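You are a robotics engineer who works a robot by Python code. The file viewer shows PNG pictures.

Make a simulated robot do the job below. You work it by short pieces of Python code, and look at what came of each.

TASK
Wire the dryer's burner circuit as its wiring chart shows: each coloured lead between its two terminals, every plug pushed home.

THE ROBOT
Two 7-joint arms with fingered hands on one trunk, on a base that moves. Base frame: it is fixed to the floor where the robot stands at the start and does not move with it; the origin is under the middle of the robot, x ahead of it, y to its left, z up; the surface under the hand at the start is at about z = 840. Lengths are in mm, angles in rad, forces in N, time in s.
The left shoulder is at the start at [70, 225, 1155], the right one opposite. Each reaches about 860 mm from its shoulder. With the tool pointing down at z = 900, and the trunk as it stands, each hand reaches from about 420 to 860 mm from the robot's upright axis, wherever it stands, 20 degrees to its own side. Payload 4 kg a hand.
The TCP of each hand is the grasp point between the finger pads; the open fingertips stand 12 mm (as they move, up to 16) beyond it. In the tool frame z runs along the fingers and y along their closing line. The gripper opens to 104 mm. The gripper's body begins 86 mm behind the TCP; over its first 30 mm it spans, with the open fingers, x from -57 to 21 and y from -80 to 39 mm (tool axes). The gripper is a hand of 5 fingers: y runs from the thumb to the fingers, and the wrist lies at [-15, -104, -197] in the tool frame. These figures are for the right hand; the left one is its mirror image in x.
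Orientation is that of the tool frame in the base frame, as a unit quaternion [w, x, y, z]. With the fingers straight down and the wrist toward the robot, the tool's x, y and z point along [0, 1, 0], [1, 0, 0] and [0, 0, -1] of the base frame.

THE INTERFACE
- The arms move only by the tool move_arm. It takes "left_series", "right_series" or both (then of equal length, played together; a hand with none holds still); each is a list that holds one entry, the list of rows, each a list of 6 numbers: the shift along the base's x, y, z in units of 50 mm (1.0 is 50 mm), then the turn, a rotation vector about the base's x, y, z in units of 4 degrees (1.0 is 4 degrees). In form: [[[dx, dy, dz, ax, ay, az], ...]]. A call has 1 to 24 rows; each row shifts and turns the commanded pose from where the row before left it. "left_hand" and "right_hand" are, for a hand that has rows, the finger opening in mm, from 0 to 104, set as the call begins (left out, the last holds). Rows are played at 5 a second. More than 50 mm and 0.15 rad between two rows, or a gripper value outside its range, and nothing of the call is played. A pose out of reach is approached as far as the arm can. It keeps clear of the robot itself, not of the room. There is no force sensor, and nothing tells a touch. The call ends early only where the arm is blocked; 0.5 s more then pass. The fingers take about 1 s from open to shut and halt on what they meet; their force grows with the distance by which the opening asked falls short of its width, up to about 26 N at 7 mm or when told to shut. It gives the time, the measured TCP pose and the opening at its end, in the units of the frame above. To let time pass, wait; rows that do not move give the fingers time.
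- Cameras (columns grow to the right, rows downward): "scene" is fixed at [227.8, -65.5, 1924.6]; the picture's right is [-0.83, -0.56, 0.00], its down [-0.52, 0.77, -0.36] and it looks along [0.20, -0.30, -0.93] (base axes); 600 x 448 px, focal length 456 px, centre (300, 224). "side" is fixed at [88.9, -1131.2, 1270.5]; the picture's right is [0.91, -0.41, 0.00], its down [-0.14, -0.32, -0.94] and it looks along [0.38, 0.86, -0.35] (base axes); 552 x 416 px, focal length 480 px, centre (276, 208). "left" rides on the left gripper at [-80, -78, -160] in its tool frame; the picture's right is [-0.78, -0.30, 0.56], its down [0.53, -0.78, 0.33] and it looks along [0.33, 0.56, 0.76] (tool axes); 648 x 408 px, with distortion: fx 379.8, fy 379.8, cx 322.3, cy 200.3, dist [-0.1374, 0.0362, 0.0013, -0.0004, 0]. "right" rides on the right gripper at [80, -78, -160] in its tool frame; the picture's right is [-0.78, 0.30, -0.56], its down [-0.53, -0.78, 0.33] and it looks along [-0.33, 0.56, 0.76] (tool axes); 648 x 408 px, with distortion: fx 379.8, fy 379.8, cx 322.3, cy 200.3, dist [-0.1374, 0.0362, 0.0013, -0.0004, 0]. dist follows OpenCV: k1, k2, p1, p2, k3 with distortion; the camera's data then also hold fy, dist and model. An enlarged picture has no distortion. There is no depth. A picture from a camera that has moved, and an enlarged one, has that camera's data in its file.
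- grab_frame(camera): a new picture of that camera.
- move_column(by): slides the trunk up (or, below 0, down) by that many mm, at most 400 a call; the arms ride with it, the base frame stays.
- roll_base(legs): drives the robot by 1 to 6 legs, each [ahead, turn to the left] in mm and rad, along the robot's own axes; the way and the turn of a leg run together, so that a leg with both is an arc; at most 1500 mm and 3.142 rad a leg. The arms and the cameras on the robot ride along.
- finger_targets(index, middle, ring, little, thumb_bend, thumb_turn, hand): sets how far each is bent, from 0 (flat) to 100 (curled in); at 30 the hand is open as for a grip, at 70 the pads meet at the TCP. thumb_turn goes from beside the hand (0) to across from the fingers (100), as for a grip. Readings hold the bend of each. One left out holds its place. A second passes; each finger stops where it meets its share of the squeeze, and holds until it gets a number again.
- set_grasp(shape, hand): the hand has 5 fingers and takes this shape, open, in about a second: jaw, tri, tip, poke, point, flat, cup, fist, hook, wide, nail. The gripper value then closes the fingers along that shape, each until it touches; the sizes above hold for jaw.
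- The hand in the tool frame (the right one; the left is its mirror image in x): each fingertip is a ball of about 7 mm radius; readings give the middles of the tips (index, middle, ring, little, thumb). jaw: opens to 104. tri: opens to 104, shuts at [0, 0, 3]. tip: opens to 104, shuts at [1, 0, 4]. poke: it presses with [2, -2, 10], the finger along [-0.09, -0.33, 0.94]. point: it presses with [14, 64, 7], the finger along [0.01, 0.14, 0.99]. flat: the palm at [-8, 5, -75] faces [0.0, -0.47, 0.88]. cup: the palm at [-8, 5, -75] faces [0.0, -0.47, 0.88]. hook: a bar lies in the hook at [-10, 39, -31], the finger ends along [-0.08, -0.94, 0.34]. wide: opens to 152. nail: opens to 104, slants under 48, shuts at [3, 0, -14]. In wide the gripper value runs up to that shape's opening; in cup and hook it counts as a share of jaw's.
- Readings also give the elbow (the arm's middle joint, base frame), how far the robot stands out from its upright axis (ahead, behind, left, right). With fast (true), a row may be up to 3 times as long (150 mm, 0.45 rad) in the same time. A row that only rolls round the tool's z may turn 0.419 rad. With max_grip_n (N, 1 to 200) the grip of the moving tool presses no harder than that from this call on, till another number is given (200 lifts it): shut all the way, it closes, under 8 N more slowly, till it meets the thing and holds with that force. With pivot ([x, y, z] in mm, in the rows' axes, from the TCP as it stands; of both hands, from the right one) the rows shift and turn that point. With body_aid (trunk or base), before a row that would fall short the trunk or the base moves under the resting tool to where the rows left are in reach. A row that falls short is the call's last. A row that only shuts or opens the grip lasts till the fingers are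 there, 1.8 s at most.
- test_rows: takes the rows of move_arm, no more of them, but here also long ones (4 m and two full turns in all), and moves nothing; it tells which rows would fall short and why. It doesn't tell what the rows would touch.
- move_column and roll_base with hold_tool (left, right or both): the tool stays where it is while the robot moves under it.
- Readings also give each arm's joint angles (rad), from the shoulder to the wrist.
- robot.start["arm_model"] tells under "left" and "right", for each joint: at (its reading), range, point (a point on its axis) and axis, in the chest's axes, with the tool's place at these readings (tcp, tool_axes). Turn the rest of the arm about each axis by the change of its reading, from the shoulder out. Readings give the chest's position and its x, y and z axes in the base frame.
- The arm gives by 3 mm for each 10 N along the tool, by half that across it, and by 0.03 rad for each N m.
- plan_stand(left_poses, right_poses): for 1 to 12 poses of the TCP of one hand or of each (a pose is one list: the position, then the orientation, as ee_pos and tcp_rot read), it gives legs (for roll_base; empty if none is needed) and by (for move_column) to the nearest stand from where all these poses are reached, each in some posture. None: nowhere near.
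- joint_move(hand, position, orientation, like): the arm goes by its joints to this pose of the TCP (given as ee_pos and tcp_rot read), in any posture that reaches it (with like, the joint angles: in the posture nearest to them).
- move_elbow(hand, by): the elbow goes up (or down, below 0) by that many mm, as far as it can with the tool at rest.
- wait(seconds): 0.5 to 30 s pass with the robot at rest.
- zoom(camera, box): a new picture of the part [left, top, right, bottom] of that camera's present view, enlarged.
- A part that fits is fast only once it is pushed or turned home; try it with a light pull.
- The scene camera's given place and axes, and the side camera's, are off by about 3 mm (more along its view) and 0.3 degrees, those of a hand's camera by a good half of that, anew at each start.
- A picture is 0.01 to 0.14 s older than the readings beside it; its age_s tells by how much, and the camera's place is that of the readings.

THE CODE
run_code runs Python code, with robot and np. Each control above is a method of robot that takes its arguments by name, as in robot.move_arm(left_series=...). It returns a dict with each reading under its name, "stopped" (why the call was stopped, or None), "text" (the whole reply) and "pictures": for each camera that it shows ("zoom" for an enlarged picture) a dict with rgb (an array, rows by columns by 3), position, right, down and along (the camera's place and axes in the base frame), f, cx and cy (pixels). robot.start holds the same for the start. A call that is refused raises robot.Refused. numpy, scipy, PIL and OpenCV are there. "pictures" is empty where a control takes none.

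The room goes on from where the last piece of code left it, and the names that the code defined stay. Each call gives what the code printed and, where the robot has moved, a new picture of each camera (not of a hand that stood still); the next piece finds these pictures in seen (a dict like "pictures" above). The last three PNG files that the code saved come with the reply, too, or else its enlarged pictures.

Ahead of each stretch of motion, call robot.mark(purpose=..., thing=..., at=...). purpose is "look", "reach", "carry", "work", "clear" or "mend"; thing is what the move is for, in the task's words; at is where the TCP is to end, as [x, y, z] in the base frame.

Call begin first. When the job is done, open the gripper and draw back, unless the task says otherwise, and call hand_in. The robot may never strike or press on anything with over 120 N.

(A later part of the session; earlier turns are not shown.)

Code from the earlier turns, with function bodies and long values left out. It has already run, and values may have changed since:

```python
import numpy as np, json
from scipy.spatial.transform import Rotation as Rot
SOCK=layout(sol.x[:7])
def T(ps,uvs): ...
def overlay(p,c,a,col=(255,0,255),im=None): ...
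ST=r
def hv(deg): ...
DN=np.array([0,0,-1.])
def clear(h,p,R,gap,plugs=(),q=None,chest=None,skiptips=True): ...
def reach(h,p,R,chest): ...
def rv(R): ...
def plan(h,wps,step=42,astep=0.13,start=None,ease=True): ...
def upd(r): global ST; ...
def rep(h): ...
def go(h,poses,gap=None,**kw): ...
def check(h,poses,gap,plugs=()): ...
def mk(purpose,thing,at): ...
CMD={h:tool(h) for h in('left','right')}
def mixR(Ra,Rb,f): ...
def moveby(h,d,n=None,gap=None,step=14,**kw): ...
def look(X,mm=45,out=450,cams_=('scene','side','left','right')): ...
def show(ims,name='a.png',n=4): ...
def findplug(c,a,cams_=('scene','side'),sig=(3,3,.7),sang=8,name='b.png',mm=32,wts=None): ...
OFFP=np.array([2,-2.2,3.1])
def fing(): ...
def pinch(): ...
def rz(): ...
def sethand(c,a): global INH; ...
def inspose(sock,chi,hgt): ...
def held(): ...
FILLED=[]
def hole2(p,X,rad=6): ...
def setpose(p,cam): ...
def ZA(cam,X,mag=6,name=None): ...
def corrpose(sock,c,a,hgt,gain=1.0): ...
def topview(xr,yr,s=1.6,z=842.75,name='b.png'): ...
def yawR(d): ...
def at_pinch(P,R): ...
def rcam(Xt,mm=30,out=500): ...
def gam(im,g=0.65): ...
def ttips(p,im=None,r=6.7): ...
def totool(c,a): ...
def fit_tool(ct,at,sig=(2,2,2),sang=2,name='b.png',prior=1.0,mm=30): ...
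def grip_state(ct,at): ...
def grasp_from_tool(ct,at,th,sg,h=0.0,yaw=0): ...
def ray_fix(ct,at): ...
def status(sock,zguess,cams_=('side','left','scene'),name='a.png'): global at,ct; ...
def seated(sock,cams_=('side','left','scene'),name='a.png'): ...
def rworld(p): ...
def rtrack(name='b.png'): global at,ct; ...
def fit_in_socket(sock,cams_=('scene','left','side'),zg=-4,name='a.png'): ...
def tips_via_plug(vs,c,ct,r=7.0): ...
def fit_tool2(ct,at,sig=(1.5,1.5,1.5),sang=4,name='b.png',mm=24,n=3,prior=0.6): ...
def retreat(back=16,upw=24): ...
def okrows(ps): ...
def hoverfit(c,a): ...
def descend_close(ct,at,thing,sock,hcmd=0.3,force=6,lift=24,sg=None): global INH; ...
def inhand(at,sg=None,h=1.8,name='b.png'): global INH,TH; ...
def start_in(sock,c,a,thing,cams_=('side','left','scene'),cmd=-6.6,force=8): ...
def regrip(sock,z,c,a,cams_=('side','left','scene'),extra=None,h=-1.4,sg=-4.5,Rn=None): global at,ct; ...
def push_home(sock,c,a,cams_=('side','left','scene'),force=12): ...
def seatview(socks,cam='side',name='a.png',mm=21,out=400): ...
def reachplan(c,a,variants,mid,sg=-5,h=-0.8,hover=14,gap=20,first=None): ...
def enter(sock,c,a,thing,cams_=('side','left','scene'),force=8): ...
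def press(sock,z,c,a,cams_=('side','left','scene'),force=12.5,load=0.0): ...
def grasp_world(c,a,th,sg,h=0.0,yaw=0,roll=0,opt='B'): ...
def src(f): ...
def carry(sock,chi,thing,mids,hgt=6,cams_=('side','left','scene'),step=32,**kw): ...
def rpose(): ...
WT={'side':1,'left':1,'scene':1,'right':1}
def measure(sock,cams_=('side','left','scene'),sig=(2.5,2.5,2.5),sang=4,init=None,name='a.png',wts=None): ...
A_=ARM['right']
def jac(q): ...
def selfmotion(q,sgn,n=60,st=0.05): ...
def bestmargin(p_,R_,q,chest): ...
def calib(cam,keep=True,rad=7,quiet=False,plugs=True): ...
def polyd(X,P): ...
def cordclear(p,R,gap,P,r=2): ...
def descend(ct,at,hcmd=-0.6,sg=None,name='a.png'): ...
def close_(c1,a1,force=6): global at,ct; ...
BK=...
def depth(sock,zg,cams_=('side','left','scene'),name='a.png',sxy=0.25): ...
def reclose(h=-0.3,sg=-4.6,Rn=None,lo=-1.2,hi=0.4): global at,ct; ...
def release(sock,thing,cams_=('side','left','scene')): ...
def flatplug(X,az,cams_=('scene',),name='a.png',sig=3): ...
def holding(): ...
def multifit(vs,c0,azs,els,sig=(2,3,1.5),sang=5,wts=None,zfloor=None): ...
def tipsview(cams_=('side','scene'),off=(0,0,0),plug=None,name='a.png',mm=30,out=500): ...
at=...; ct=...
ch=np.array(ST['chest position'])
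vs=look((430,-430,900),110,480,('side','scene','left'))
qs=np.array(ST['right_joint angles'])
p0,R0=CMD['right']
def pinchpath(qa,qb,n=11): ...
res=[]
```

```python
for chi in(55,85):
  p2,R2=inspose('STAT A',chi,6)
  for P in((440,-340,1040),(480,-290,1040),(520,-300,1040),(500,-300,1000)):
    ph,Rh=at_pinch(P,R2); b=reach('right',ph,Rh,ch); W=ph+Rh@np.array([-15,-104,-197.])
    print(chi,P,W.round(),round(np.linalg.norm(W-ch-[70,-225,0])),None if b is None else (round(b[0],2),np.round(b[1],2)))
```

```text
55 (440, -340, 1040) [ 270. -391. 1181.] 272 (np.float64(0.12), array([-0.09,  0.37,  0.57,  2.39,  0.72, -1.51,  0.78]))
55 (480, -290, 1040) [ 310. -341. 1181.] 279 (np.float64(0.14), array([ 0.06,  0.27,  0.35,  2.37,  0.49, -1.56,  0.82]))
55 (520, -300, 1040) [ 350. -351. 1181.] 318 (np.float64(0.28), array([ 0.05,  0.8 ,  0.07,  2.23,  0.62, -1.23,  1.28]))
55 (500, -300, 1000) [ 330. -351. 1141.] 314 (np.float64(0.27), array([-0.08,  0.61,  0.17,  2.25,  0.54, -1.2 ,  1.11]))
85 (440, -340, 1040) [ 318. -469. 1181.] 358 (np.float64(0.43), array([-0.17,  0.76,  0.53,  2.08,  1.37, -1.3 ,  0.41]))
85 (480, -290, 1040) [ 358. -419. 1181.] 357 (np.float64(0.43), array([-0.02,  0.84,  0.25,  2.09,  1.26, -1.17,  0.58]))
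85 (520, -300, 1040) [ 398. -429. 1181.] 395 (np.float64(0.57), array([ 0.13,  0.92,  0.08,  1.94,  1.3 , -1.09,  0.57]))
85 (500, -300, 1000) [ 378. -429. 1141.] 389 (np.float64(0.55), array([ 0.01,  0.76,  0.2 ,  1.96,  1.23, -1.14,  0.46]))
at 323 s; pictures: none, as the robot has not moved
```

```python
res=[]
for chi in(60,75,90):
  p2,R2=inspose('STAT A',chi,6)
  for P in((450,-350,1040),(480,-330,1040),(500,-300,1040),(510,-340,1050)):
    ph,Rh=at_pinch(P,R2); b=reach('right',ph,Rh,ch)
    if b is None: continue
    q=b[1]
    for qq,el,m in [(q,0,b[0])]+selfmotion(q,1,24,0.1)[2::3]+selfmotion(q,-1,12,0.1)[2::3]:
        if m<0.15 or qq[1]>1.2 or qq[0]<-0.3: continue
        PP=pinchpath(qs,qq); X=np.array([x[0] for x in PP]); dev=polyd(X,[X[0],X[-1]]).max(); rot=max(np.degrees(np.linalg.norm(rv(x[1]@mixR(R0,Rh,t).T))) for x,t in zip(PP,np.linspace(0,1,11)))
        res.append((round(dev),round(rot),round(X[:,2].min()),chi,P,np.round(qq,2)))
res.sort(key=lambda r:r[0]+r[1])
for r_ in res[:6]: print(r_)
for x in pinchpath(qs,res[0][5]): print(x[0].round(),(x[1]@at).round(2))
```

```text
(21, 10, 1010, 60, (500, -300, 1040), array([-0.1 ,  1.15,  0.03,  2.26,  0.73, -0.94,  1.47]))
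(21, 10, 1010, 75, (500, -300, 1040), array([-0.06,  1.02,  0.14,  2.11,  1.12, -0.96,  0.9 ]))
(30, 10, 1010, 75, (510, -340, 1050), array([-0.06,  1.05,  0.21,  2.01,  1.26, -0.97,  0.76]))
(29, 12, 1010, 90, (500, -300, 1040), array([ 0.09,  0.9 ,  0.15,  1.95,  1.39, -1.15,  0.45]))
(30, 11, 1010, 90, (500, -300, 1040), array([ 0.06,  1.08,  0.05,  1.95,  1.49, -0.97,  0.48]))
(31, 12, 1010, 90, (480, -330, 1040), array([-0.09,  1.03,  0.25,  1.94,  1.55, -1.04,  0.37]))
[ 386. -404. 1010.] [-0.09 -0.07 -0.99]
[ 410. -382. 1012.] [-0.07 -0.11 -0.99]
[ 432. -359. 1015.] [-0.04 -0.13 -0.99]
[ 450. -336. 1019.] [-0.01 -0.14 -0.99]
[ 466. -316. 1023.] [ 0.01 -0.13 -0.99]
[ 478. -299. 1028.] [ 0.03 -0.12 -0.99]
[ 488. -287. 1034.] [ 0.04 -0.1  -0.99]
[ 495. -281. 1039.] [ 0.04 -0.08 -1.  ]
[ 499. -281. 1043.] [ 0.04 -0.06 -1.  ]
[ 500. -287. 1044.] [ 0.03 -0.03 -1.  ]
[ 498. -300. 1044.] [ 0.01 -0.   -1.  ]
at 323 s; pictures: none, as the robot has not moved
```

```python
p2,R2=inspose('STAT A',82,6); ph,Rh=at_pinch((445,-330,1040),R2); b=reach('right',ph,Rh,ch); print(b)
go('right',[(p0+[4,4,16],R0),(p0+[10,10,34],R0)]); qs=np.array(ST['right_joint angles'])
for x in pinchpath(qs,b[1],6): print(x[0].round(),(x[1]@at).round(2))
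def jmove(ph,Rh,like):
    qx=Rot.from_matrix(Rh).as_quat()
    r=robot.joint_move(hand='right',position=[float(v) for v in ph],orientation=[float(qx[i]) for i in(3,0,1,2)],like=[float(v) for v in like]); upd(r)
    CMD['right']=(ph,Rh); print(r['stopped'],ST['right_joint angles']); rep('right')
if holding():
    jmove(ph,Rh,b[1]); fing()
    ct,at,s_=fit_tool2(ct,at,(.8,.8,.8),3,mm=22); g=grip_state(ct,at); print(g,s_)
    vs=look((480,-330,920),120,480,('side','scene','left')); show([gam(p['rgb'],.7) for p in vs],'a.png')
```

```text
(np.float64(0.38273893981835805), array([-0.16,  0.74,  0.5 ,  2.13,  1.29, -1.28,  0.49]))
t=324.1 right at [ 397.3 -391.8 1041.5] err [-1.29  0.26  4.35] rot [-0.07 -0.02  0.24] gap 5.5 chest z 1263.7 elbow [5.7, -529.7, 1374.8] stopped None
[ 396. -392. 1041.] [-0.1  -0.07 -0.99]
[ 453. -338. 1044.] [-0.02 -0.17 -0.98]
[ 487. -295. 1055.] [ 0.03 -0.19 -0.98]
[ 498. -280. 1064.] [ 0.04 -0.16 -0.99]
[ 485. -295. 1062.] [ 0.01 -0.09 -1.  ]
[ 444. -333. 1043.] [ 0. -0. -1.]
None [-0.283, 0.881, 0.49, 2.135, 1.361, -1.112, 0.538]
t=327.3 right at [ 443.9 -333.4 1044.1] err [-0.59 -0.61  1.26] rot [ 0.05  0.   -0.18] gap 6.7 chest z 1263.5 elbow [31.0, -486.8, 1062.1] stopped None
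  tips [1.6, 9.0, 3.8] [0.1, -12.8, 2.0] gap 6.7 pinchCMD [ 445. -330. 1040.]
{'s': -5.9, 'h': -0.6, 'lat': -0.2, 'sep': 21.9, 'th': 40.2, 'skew': -2.2} 0.2815887406579006
at 327 s; pictures: scene, right, side, b.png, a.png
```

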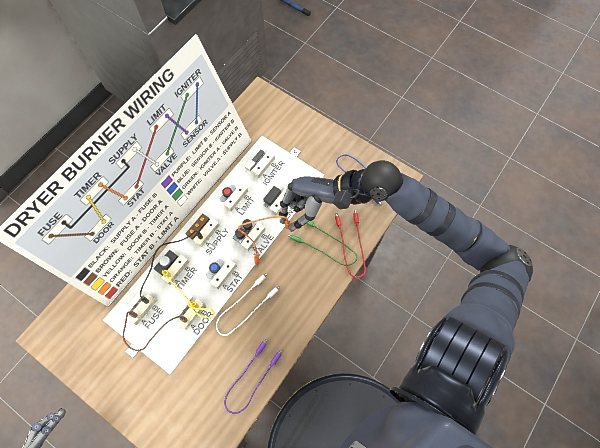

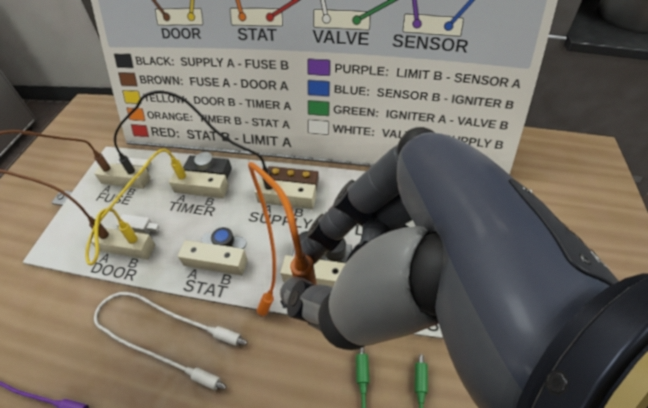

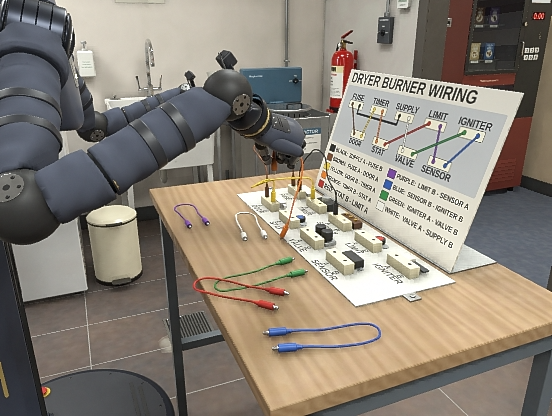

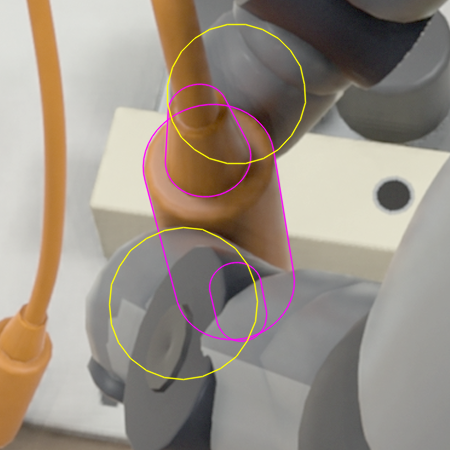

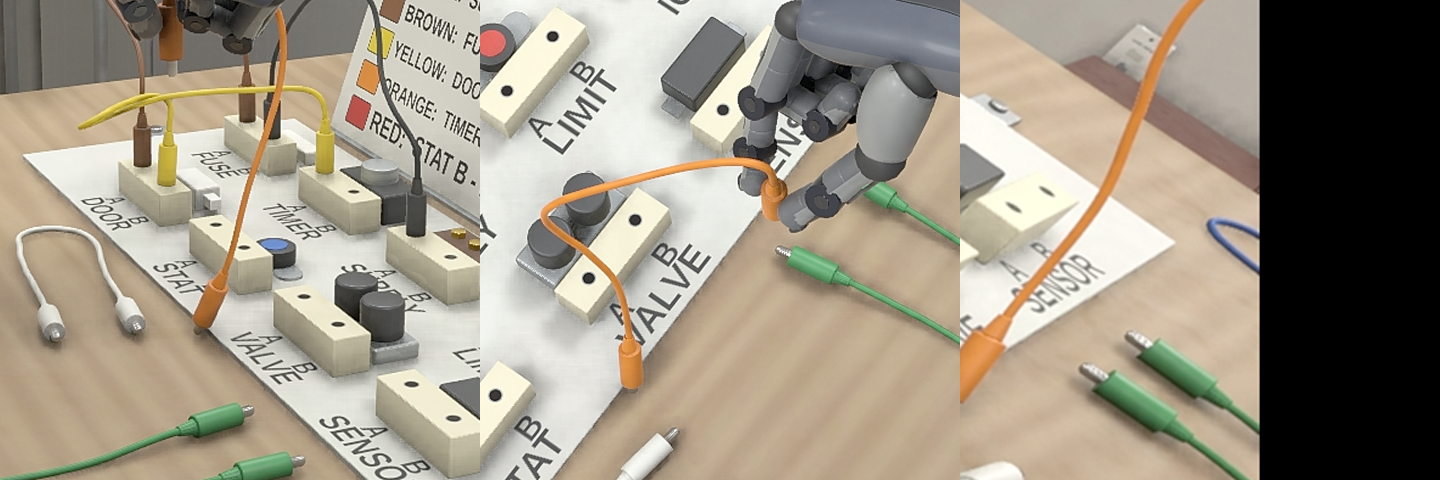

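```python
X=T(vs[:2],[(210,305),(150,363)]); print(X)
vs2=look(X[0],36,360,('side','scene'))
cf,af=multifit(vs2,X[0],(120,170),(-60,),sig=(3,3,3),sang=8); print(cf+af*22.3)
print(T(vs[:2],[(282,20),(66,212)]))
```

```text
(array([ 494.69, -265.  ,  856.7 ]), [0.64, 0.64])
   [ 494.3  -264.72  857.52] az 121.9 el -66.0 0.344
   [ 494.37 -264.73  857.47] az 121.5 el -66.0 0.344
[ 489.51 -257.02  837.15]
(array([ 530.61, -271.92, 1013.36]), [0.67, 0.67])
at 327 s; pictures: 1566_zoom.png, 1567_zoom.png
```

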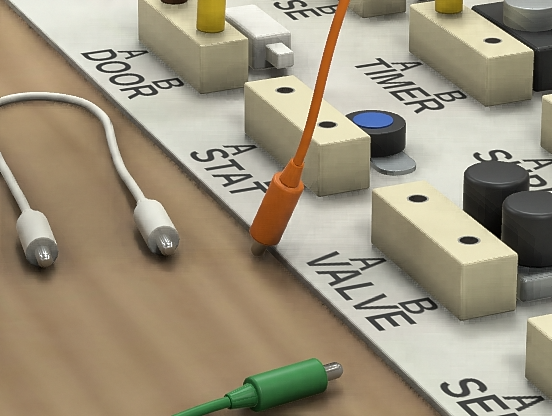

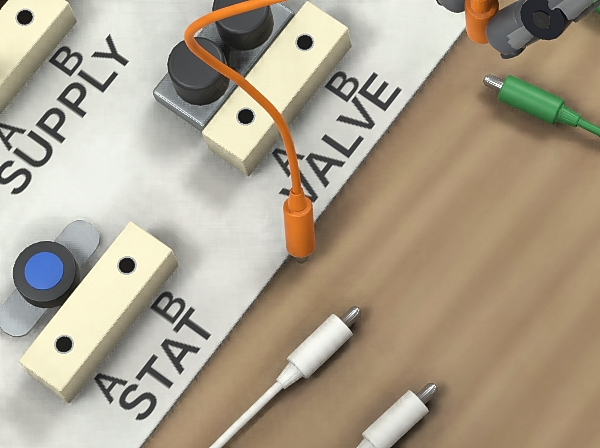

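```python
INH=(ray_fix(ct,at),at); TH=40.2
YC=[(543,-93,897),(545,-92,915),(520,-80,912),(490,-70,900),(482,-92,897),(510,-100,910),(545,-97,920),(600,-107,922),(640,-114,917),(645,-115,897)]
for chi in(25,40,55,70,85):
    pe,Re=inspose('STAT A',chi,-9.5); b=reach('right',pe,Re,ch)
    knee=SOCK['STAT A']+hv(chi-48)*100+[0,0,45]; F=np.array([489.5,-257,838]); u=knee-F; u[2]=0; u/=np.linalg.norm(u); az=np.degrees(np.arctan2(-u[1],-u[0]))
    strand=[F,F+u*40+[0,0,19],F+u*90+[0,0,42],knee]
    af_=-u*np.cos(.44)+DN*np.sin(.44); p1,R1=grasp_world(F-af_*22.3,af_,38,-4,h=0); b2=reach('right',p1,R1,ch); cl=clear('right',p1-OFFP,R1,20,FILLED+['STAT A'])
    print(chi,None if b is None else round(b[0],2),clear('right',pe-OFFP,Re,22,FILLED)['blocks'],cordclear(pe-OFFP,Re,22,strand),cordclear(pe-OFFP,Re,22,YC),'| pick az',round(az),None if b2 is None else (round(b2[0],2),np.round(b2[1],1)),cl['blocks'],cl['plugs'])
```

```text
25 0.56 (18.2, 1) (25.7, 1) (35.5, 5) | pick az -162 (np.float64(0.17), array([ 1.3,  0.4, -1.9,  1.2,  1.1, -1.8,  2. ])) (-13.5, 1) (16.5, 5)
40 0.53 (18.2, 1) (14.8, 1) (47.5, 4) | pick az -155 (np.float64(0.17), array([ 1.3,  0.4, -1.8,  1.3,  1. , -1.8,  2. ])) (-8.5, 1) (15.7, 5)
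55 0.54 (16.5, 13) (4.8, 1) (55.0, 4) | pick az -147 (np.float64(0.17), array([ 1.3,  0.5, -1.8,  1.4,  0.9, -1.8,  1.9])) (-2.0, 1) (16.9, 5)
70 0.61 (14.6, 13) (-2.6, 0) (62.6, 3) | pick az -140 (np.float64(0.17), array([ 0.4, -0.2, -0.1,  1.5, -1. , -1.7,  0.6])) (4.3, 1) (20.8, 5)
85 0.74 (12.6, 13) (-9.5, 0) (65.7, 1) | pick az -132 (np.float64(0.2), array([ 0.3, -0.2, -0.1,  1.6, -0.9, -1.7,  0.5])) (10.4, 1) (26.6, 5)
at 327 s; pictures: none, as the robot has not moved
```

```python
SKIP=['STAT A']; CS=('side','left','scene'); WT['side']=0.6
r_=carry('STAT A',68,'orange lead plug',[((480,-260,1015),.35),((522,-195,950),.9)],step=28,cams_=CS)
if r_ is not None:
    c,a=r_; ct,at,s_=fit_tool2(ct,at,(.8,.8,.8),3,mm=22); print(grip_state(ct,at),s_,ST['right_joint angles'])
```

```text
at home {'table': (44.2, 13), 'chart': (147.9, 1), 'blocks': (18.1, 13), 'plugs': (59.2, 2)}
(13, 0.32, {'table': (59.5, 13, 12), 'chart': (154.4, 1, 12), 'blocks': (33.3, 13, 12), 'plugs': (61.9, 3, 12)})
t=330.2 right at [ 543.4 -175.   903.4] err [-1.14  0.96  1.18] rot [-0.01 -0.37  0.15] gap 6.6 chest z 1263.4 elbow [103.1, -362.1, 962.5] stopped None
  tips [1.0, 9.4, 4.0] [0.1, -12.8, 2.0] gap 6.6 pinchCMD [ 545.72 -173.32  899.42]
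calib left [-0.32  0.97 -0.53 -0.01  0.11 -0.  ] {'TIMER B': 0.2, 'SUPPLY B': 0.1, 'LIMIT A': 0.1, 'LIMIT B': 0.1, 'IGNITER A': 0.1, 'IGNITER B': 0.1, 'FUSE A*': 0.5, 'DOOR A*': 0.1, 'SUPPLY A*': 0.3, 'FUSE B*': 0.5, 'TIMER A*': 0.9}
tip-socket [ 1.4  -0.12  4.94] lean deg (tip toward x,y) [-0.38  0.32] score 0.18
{'s': -6.0, 'h': -0.6, 'lat': -0.4, 'sep': 22.3, 'th': 41.5, 'skew': -5.3} 0.2932020749232897 [0.051, 0.443, -0.22, 1.951, 0.407, -0.923, 0.99]
at 330 s; pictures: scene, right, side, a.png, b.png
```

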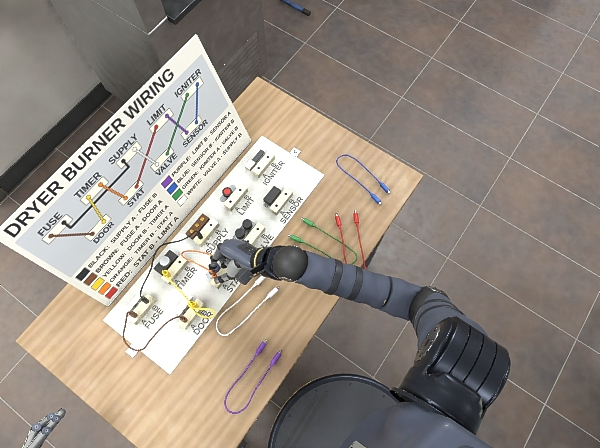

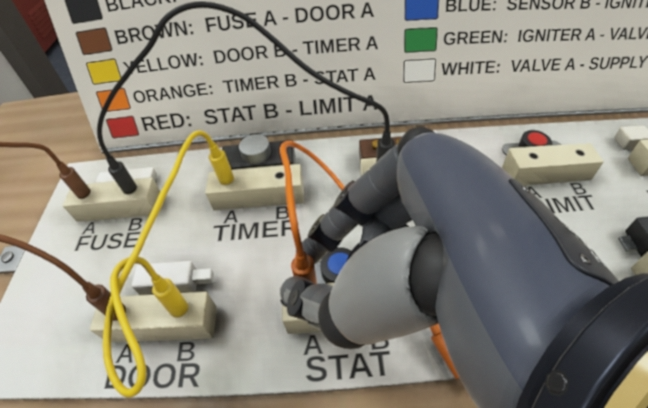

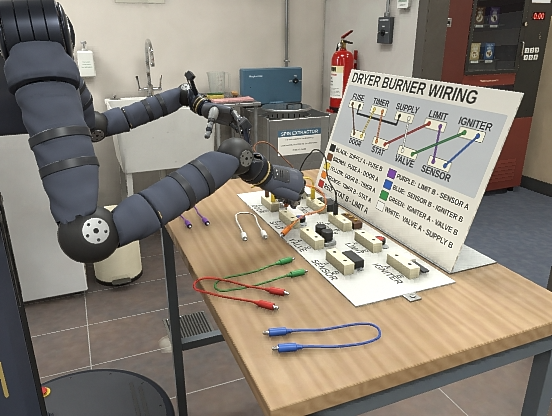

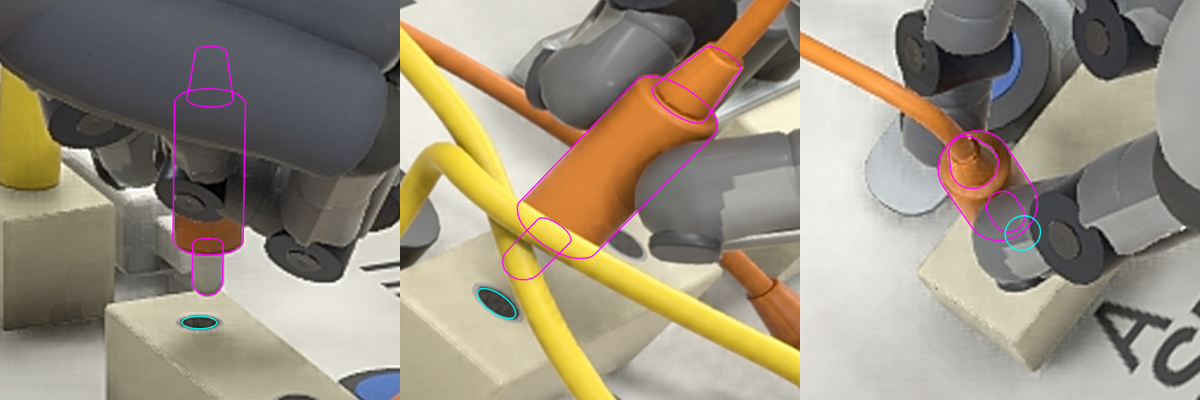

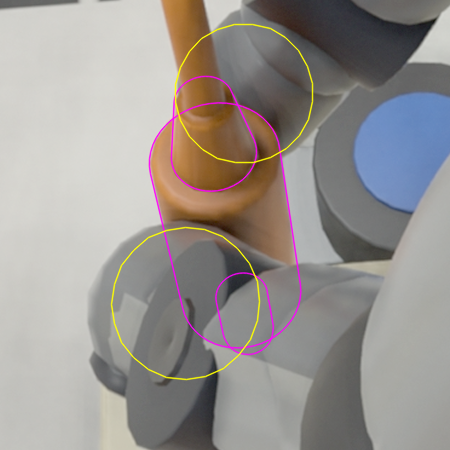

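```python
WT['side']=0.4
r_=enter('STAT A',c,a,'orange lead plug',CS,force=7); fing(); print(grip_state(ct,at))
```

```text
t=331.7 right at [ 542.7 -175.5  895.9] err [-0.23  0.16  0.62] rot [-0.03 -0.05  0.01] gap 5.8 chest z 1263.5 elbow [103.6, -360.4, 963.3] stopped None
depth: tip-socket [-0.02 -0.08 -1.18] lean [-1.25 -0.52] score 0.16
  in-hand shift [ 0.24  0.3  -0.02] turn 0.6 th 42.1 score 0.3
  tips [1.1, 10.2, 5.2] [1.0, -13.1, 2.5] gap 5.8 pinchCMD [ 544.13 -173.04  892.48]
{'s': -5.6, 'h': -1.3, 'lat': -0.1, 'sep': 23.5, 'th': 42.1, 'skew': -5.5}
at 332 s; pictures: scene, right, side, a.png, b.png
```

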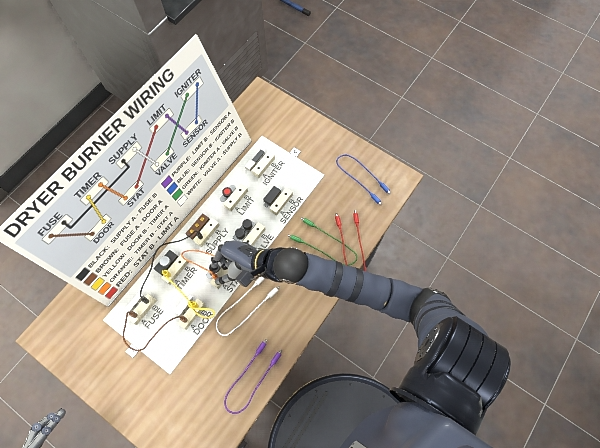

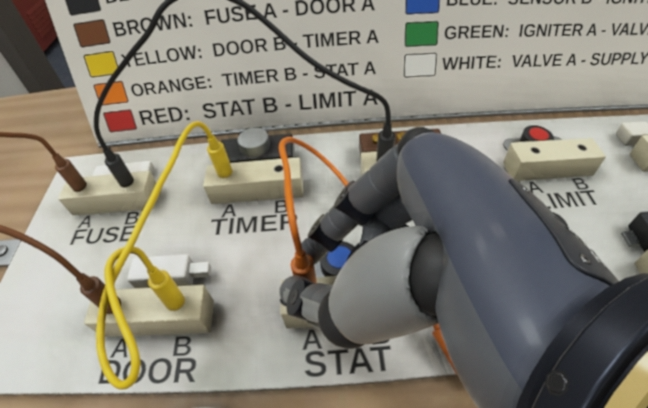

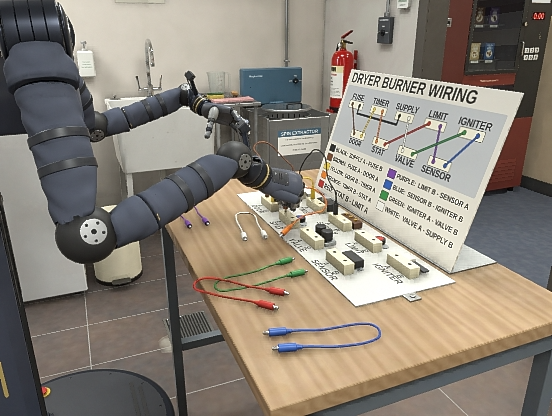

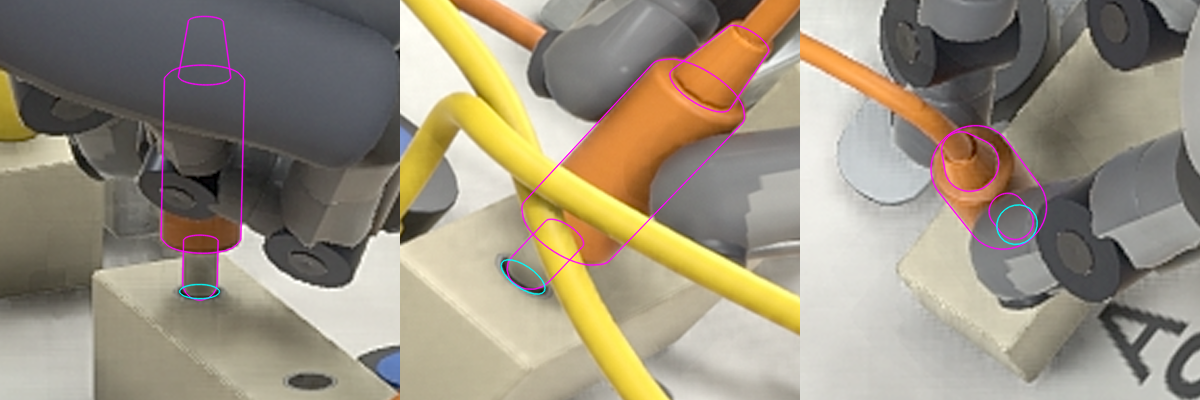

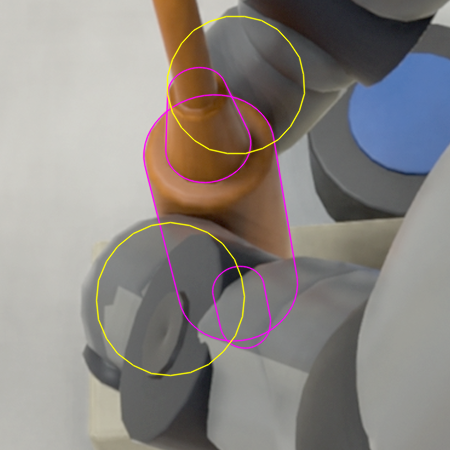

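```python
def press(sock,z,c,a,cams_=('side','left','scene'),force=10.5,load=0.0,tg=(2.5,7.0,9.5,11.5,13.0)):
    """from a plug that stands z deep, the arm loaded by `load` mm"""
    zh=CMD['right'][0][2]+load-(9.55+z); e0=ST['right_ee_pos'][2]-CMD['right'][0][2]-load
    def over(): return zh-CMD['right'][0][2]
    tot=0
    for tgt in tg:
        st=tgt-over()
        if st<0.5: continue
        first=tot==0; tot+=1
        lat=np.clip(a[:2]*(23 if first else 12),-3 if first else -0.9,3 if first else 0.9)
        kw=dict(gap=0,max_grip_n=force) if first else {}
        p,R=CMD['right']; n=int(np.ceil(st/3.2)); L=np.r_[lat,0]
        go('right',[(p+L*min(1,(i+1)*1.6/n)-[0,0,st*(i+1)/n],R) for i in range(n)],**kw)
        f=np.array(ST['right_fingertips']); sep=np.linalg.norm(f[0]-f[4]); dx=f[0][0]-f[4][0]
        z,c,a=depth(sock,max(-9.0,z-st*0.5),cams_); sl=rtrack(); print('  overtravel',round(over(),1),'sep',round(sep,1),'dx',round(dx,1))
        if abs(dx)>5 or sep<18.3 or sl>2.6: print('SLIP'); return None
        if z<-9.1: break
    if z>=-9.1: print('NOT HOME'); return None
    ld=ST['right_ee_pos'][2]-CMD['right'][0][2]-e0
    moveby('right',[0,0,min(over()+1.7,ld*1.25+2.2)],3); fing(); z,c,a=depth(sock,-9.4,cams_)
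    print('after pull',round(z,2)); return z
zz=press('STAT A',*r_,CS,load=0.3)
```

```text
t=332.9 right at [ 542.7 -176.3  889.5] err [ 0.27 -0.43  4.79] rot [ 0.13 -0.55  0.11] gap 5.7 chest z 1262.5 elbow [99.7, -360.1, 962.8] stopped None
depth: tip-socket [ 0.15  0.47 -5.26] lean [-2.99  3.98] score 0.13
  in-hand shift [ 0.33  0.63 -0.12] turn 1.5 th 42.0 score 0.23
  overtravel 2.5 sep 21.2 dx -1.4
t=333.8 right at [ 542.8 -174.6  885.5] err [1.   0.44 5.29] rot [ 0.13 -0.55  0.11] gap 6.8 chest z 1262.4 elbow [97.9, -359.6, 961.2] stopped None
depth: tip-socket [-0.13 -0.04 -9.67] lean [-0.43  0.36] score 0.13
  in-hand shift [ 0.27 -0.07  0.16] turn 1.7 th 43.7 score 0.3
  overtravel 7.0 sep 21.1 dx 1.0
t=334.9 right at [ 541.9 -173.4  887.8] err [ 0.1   1.64 -0.82] rot [ 0.04 -0.04  0.2 ] gap 5.6 chest z 1262.4 elbow [99.3, -358.3, 962.7] stopped None
  tips [1.7, 8.9, 3.3] [0.0, -12.9, 3.1] gap 5.6 pinchCMD [ 543.   -172.41  885.82]
depth: tip-socket [-0.07 -0.   -9.49] lean [1.36 0.3 ] score 0.12
after pull -9.49
at 335 s; pictures: scene, right, side, b.png, a.png
```

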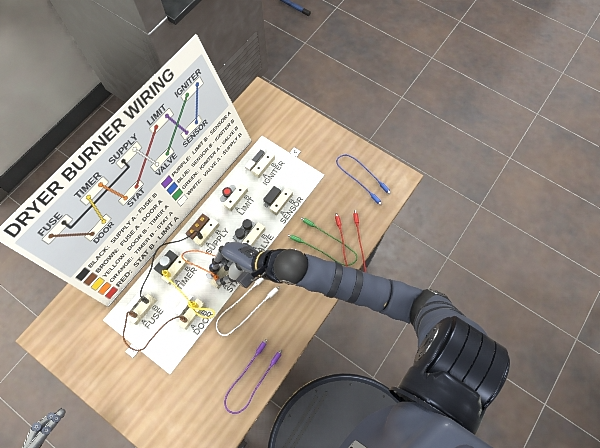

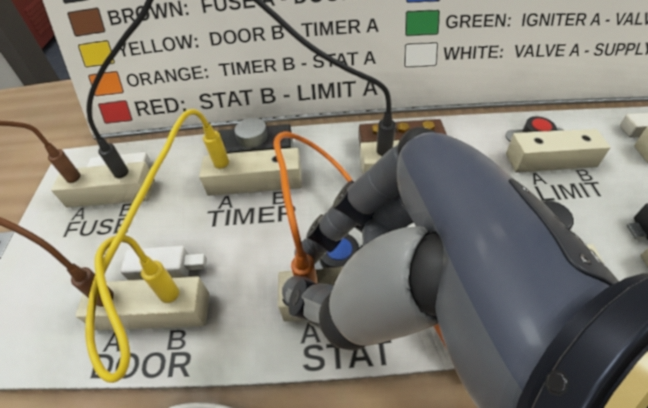

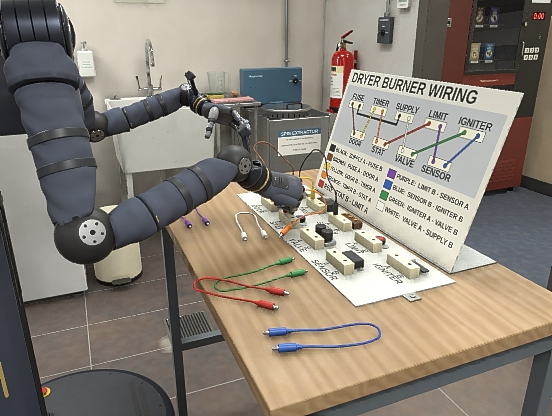

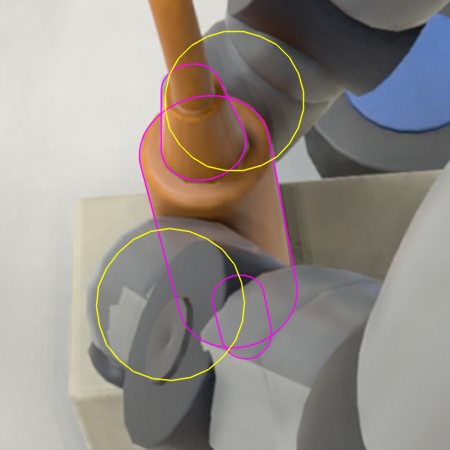

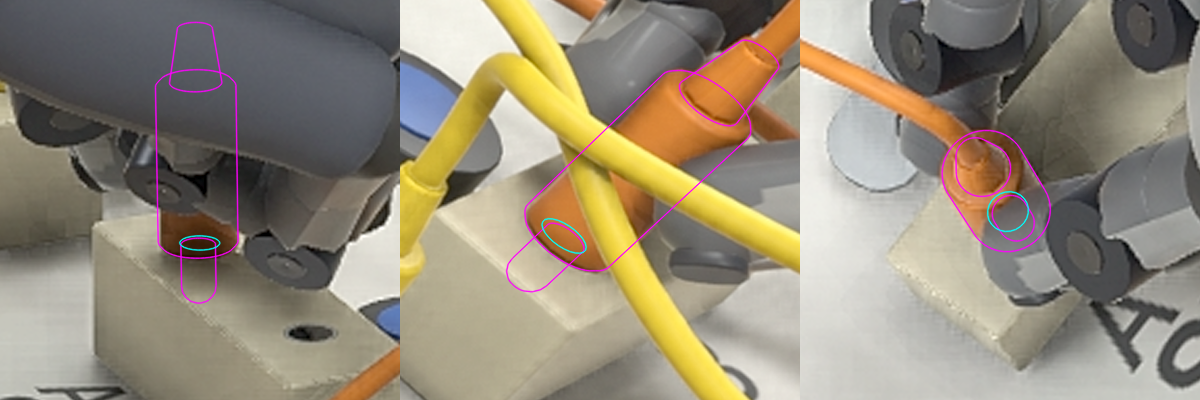

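```python
print(release('STAT A','orange lead plug',CS),FILLED); SKIP=[]
vs=look((510,-245,865),70,480,('side','scene','left')); show([gam(p['rgb'],.7) for p in vs],'b.png')
```

```text
t=336.4 right at [ 541.3 -175.2  888.5] err [-0.5  -0.16 -0.12] rot [-0.02 -0.21  0.23] gap 22.7 chest z 1262.4 elbow [99.9, -359.4, 963.5] stopped None
depth: tip-socket [-0.04 -0.05 -9.56] lean [0.71 0.15] score 0.17
-9.5596666487736 ['FUSE A', 'DOOR A', 'SUPPLY A', 'FUSE B', 'DOOR B', 'TIMER A', 'STAT A']
at 336 s; pictures: scene, right, side, a.png, b.png
```

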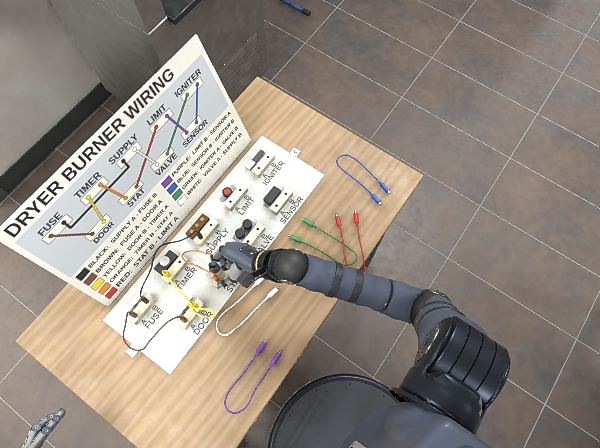

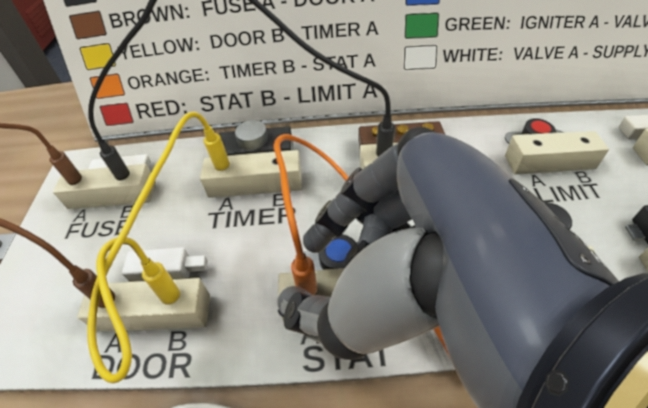

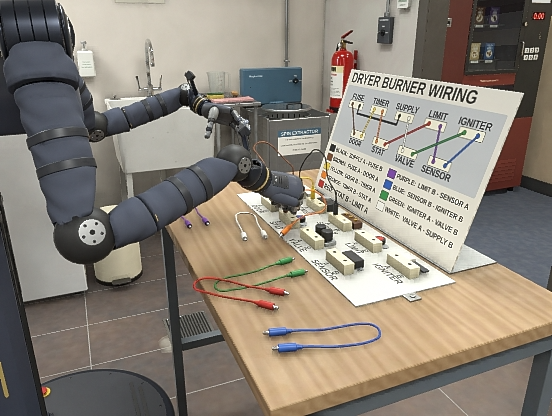

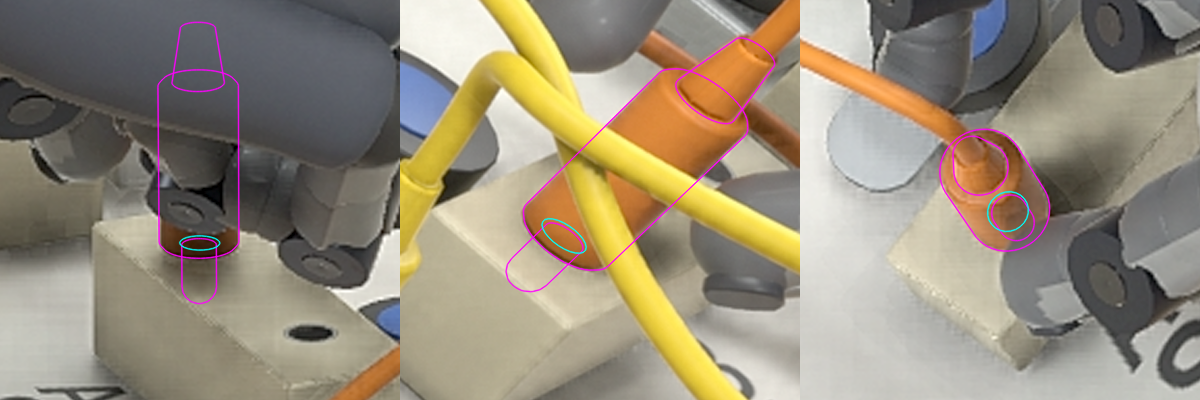

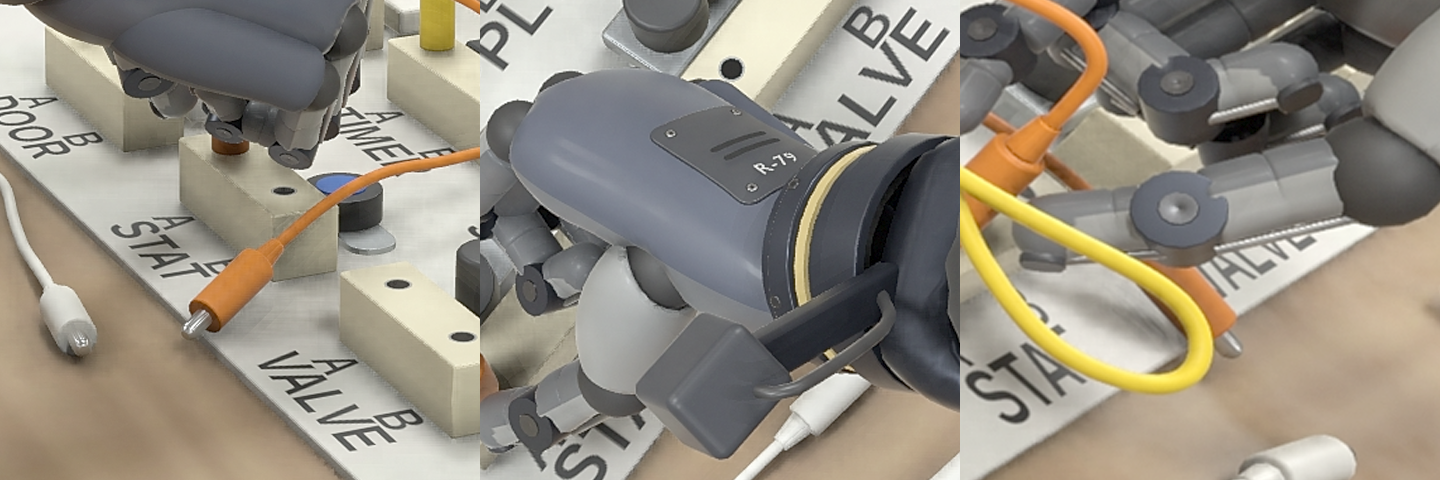

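```python
tip=T([vs[0],vs[2]],[(186,332),(277,352)]); print(tip)
c0=tip[0]+22.3*(hv(30)*np.cos(.45)+np.array([0,0,np.sin(.45)]))
vs2=look(c0,34,400,('side','left'))
c,a=multifit(vs2,c0,(-140,-160),(-25,),sig=(2,2,2),sang=6,wts=[1,.5])
show([overlay(p,c,a,im=gam(p['rgb'],.7)) for p in vs2],'a.png')
OC=[(542,-171,897),(548,-168,918),(575,-158,922),(625,-150,900),(635,-175,880),(600,-210,872),(560,-228,872)]
def scan(c,a,ths,yws,rls,cords=(),sg=-4,h=-0.3,gap=20,zc=None):
    chx=np.array(ST['chest position']) if zc is None else np.array([0,0,zc*1.])
    for th in ths:
        for yw in yws:
            for rl in rls:
                p1,R1=grasp_world(c,a,th,sg,h=h,yaw=yw,roll=rl); b=reach('right',p1,R1,chx); cl=clear('right',p1-OFFP,R1,gap,FILLED)
                print(th,yw,rl,None if b is None else (float(round(b[0],2)),float(round(b[1][5],1))),'tab',cl['table'],'blk',cl['blocks'],'plg',cl['plugs'],[cordclear(p1-OFFP,R1,gap,P) for P in cords])
scan(c,a,(36,42),(0,10,20),(0.01,8),(OC,YC,BK))
```

```text
(array([ 487.53, -256.06,  844.19]), [0.16, 0.16])
   [ 505.87 -247.94  850.86] az -155.4 el -20.2 0.212
   [ 505.89 -247.92  850.88] az -155.1 el -20.2 0.211
36 0 0.01 (0.14, -1.9) tab (11.6, 1) blk (-7.9, 1) plg (9.9, 5) [(8.7, 5), (6.1, 22), (12.7, 22)]
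36 0 8 (0.12, -1.9) tab (15.7, 1) blk (-7.7, 1) plg (3.0, 5) [(0.7, 5), (-0.6, 22), (12.0, 22)]
36 10 0.01 (0.17, -1.8) tab (11.6, 1) blk (-2.9, 1) plg (11.8, 5) [(9.2, 5), (10.7, 22), (30.5, 22)]
36 10 8 (0.16, -1.8) tab (15.7, 1) blk (-3.4, 1) plg (7.0, 5) [(3.9, 5), (7.9, 22), (27.9, 22)]
36 20 0.01 (0.17, -1.7) tab (11.6, 1) blk (2.3, 1) plg (17.0, 5) [(13.2, 2), (16.8, 22), (57.2, 22)]
36 20 8 (0.19, -1.8) tab (15.7, 1) blk (1.5, 1) plg (13.9, 5) [(8.2, 15), (15.1, 22), (54.7, 22)]
42 0 0.01 (0.18, -1.8) tab (12.7, 1) blk (-8.4, 1) plg (15.9, 5) [(16.4, 5), (20.0, 22), (20.5, 22)]
42 0 8 (0.13, -1.9) tab (16.9, 1) blk (-7.8, 1) plg (9.4, 5) [(8.6, 5), (10.6, 22), (18.0, 22)]
42 10 0.01 (0.17, -1.8) tab (12.7, 1) blk (-3.3, 1) plg (19.3, 5) [(18.8, 5), (21.6, 22), (42.0, 22)]
42 10 8 (0.19, -1.8) tab (16.9, 1) blk (-3.6, 1) plg (14.5, 5) [(14.3, 5), (15.1, 22), (39.7, 22)]
42 20 0.01 (0.19, -1.7) tab (12.7, 1) blk (1.8, 1) plg (24.6, 5) [(17.0, 2), (25.1, 22), (65.2, 15)]
42 20 8 (0.23, -1.8) tab (16.9, 1) blk (1.2, 1) plg (22.0, 5) [(18.8, 15), (19.6, 22), (67.5, 22)]
at 336 s; pictures: a.png
```

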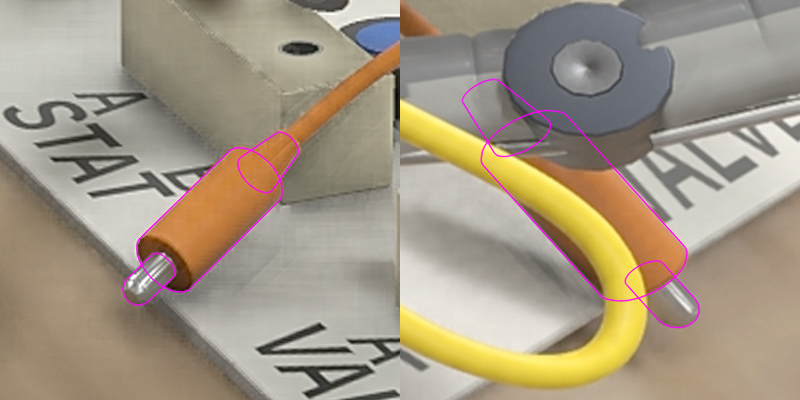

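```python
SG=-3.5; p1,R1=grasp_world(c,a,39,SG,h=-0.3,yaw=24,roll=2); p0,R0=CMD['right']
print(clear('right',p1-OFFP,R1,20,FILLED))
ps=plan('right',[retreat(16,24)+(14,),at_pinch((512,-225,920),mixR(R0,R1,.45)),(p1+[-3,0,40],mixR(R0,R1,.95)),(p1+[0,0,16],R1,12)],step=26)
print(check('right',ps+[(p1,R1)],20,FILLED),[min(cordclear(p-OFFP,R,20,P) for p,R in ps[3:]) for P in(OC,YC,BK)])
if okrows(ps+[(p1-[0,0,2],R1)]):
    mk('reach','orange lead plug',p1); go('right',ps,gap=20); fing(); print(ST['right_joint angles'])
    c,a=findplug(c,a,('side','scene'),sig=(1.5,1.5,1),sang=3,name=None,wts=[1,.5])
    ct,at=hoverfit(c,a); tipsview(plug=(c,a))
```

```text
{'table': (13.0, 1), 'chart': (155.6, 2), 'blocks': (3.8, 1), 'plugs': (23.3, 5)}
(17, 0.02, {'table': (16.1, 1, 16), 'chart': (154.4, 2, 16), 'blocks': (1.7, 1, 16), 'plugs': (1.4, 3, 0)}) [(21.5, 0), (33.1, 22), (67.7, 15)]
t=340.7 right at [ 512.9 -248.   875.3] err [0.31 0.25 0.95] rot [-0.07  0.08 -0.13] gap 19.0 chest z 1262.7 elbow [230.5, -259.8, 973.8] stopped None
  tips [-0.4, 15.7, 3.5] [-0.3, -18.1, 2.8] gap 19.0 pinchCMD [ 511.54 -249.6   870.71]
[0.456, 0.138, -0.532, 1.545, -0.541, -1.986, 0.777]
plug [ 506.34 -247.34  850.62] az -156.1 el -20.9 score 0.2
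{'s': -10.5, 'h': 16.0, 'lat': -4.2, 'sep': 33.8, 'th': 38.3, 'skew': -23.7} 0.31 offset [-2.87  0.88 -0.45]
at 341 s; pictures: scene, right, side, b.png, a.png
```

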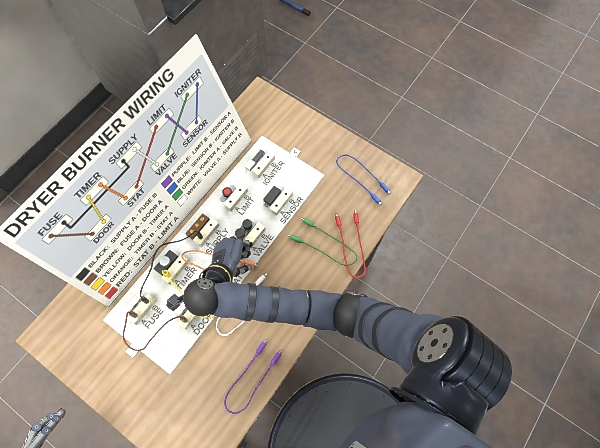

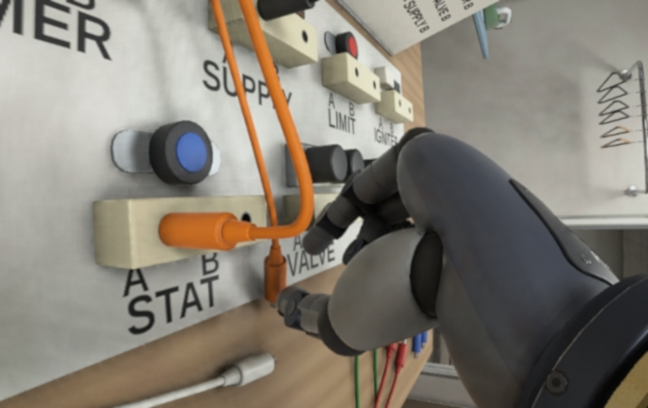

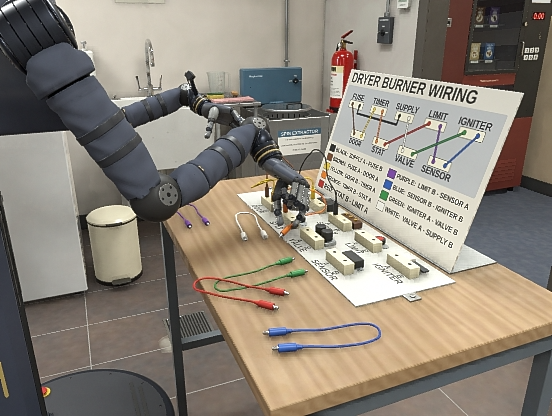

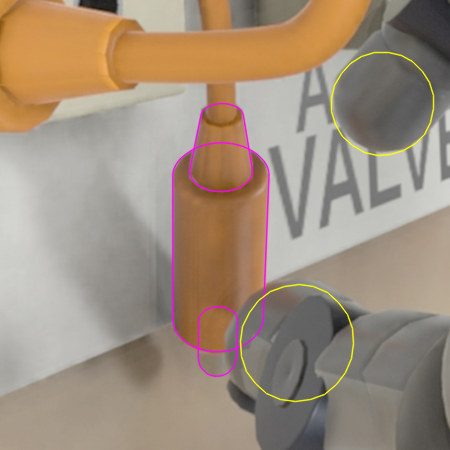

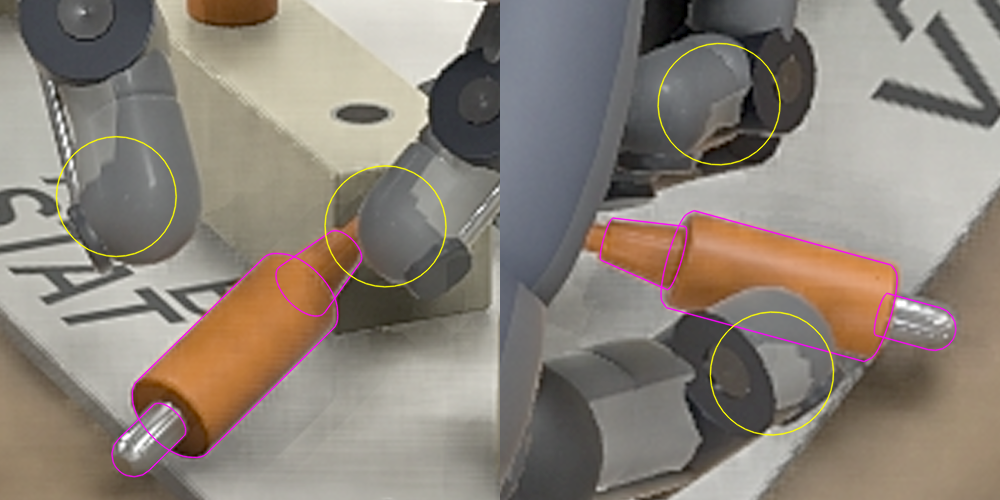

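```python
c1,a1,g=descend(ct,at,-0.3,sg=-3.8)
if -1.3<g['h']<1.0 and abs(g['lat'])<2.6:
    g=close_(c1,a1); ct=ray_fix(ct,at); print(grip_state(ct,at))
show([gam(p['rgb'],.7) for p in look(c+[8,0,8],36,460,('side','scene'))],'c.png')
```

```text
t=341.8 right at [ 511.1 -248.2  857.3] err [ 0.62 -1.52 -0.45] rot [-0.07  0.08 -0.13] gap 19.0 chest z 1262.7 elbow [223.4, -258.7, 970.3] stopped None
down {'s': -2.6, 'h': 0.4, 'lat': -1.4, 'sep': 33.8, 'th': 39.0, 'skew': -26.3} 0.29
t=342.9 right at [ 511.2 -248.1  857.5] err [ 0.72 -1.42 -0.25] rot [-0.07  0.08 -0.13] gap 11.9 chest z 1262.7 elbow [223.4, -258.7, 970.3] stopped None
  tips [0.8, 12.4, 2.7] [0.3, -11.2, 2.0] gap 11.9 pinchCMD [ 509.42 -248.02  854.11]
closed {'s': -2.7, 'h': -0.5, 'lat': -0.7, 'sep': 23.6, 'th': 38.4, 'skew': -14.4} 0.26
{'s': -2.8, 'h': -0.5, 'lat': -0.7, 'sep': 23.6, 'th': 38.4, 'skew': -14.4}
at 343 s; pictures: scene, right, side, a.png, b.png, c.png
```

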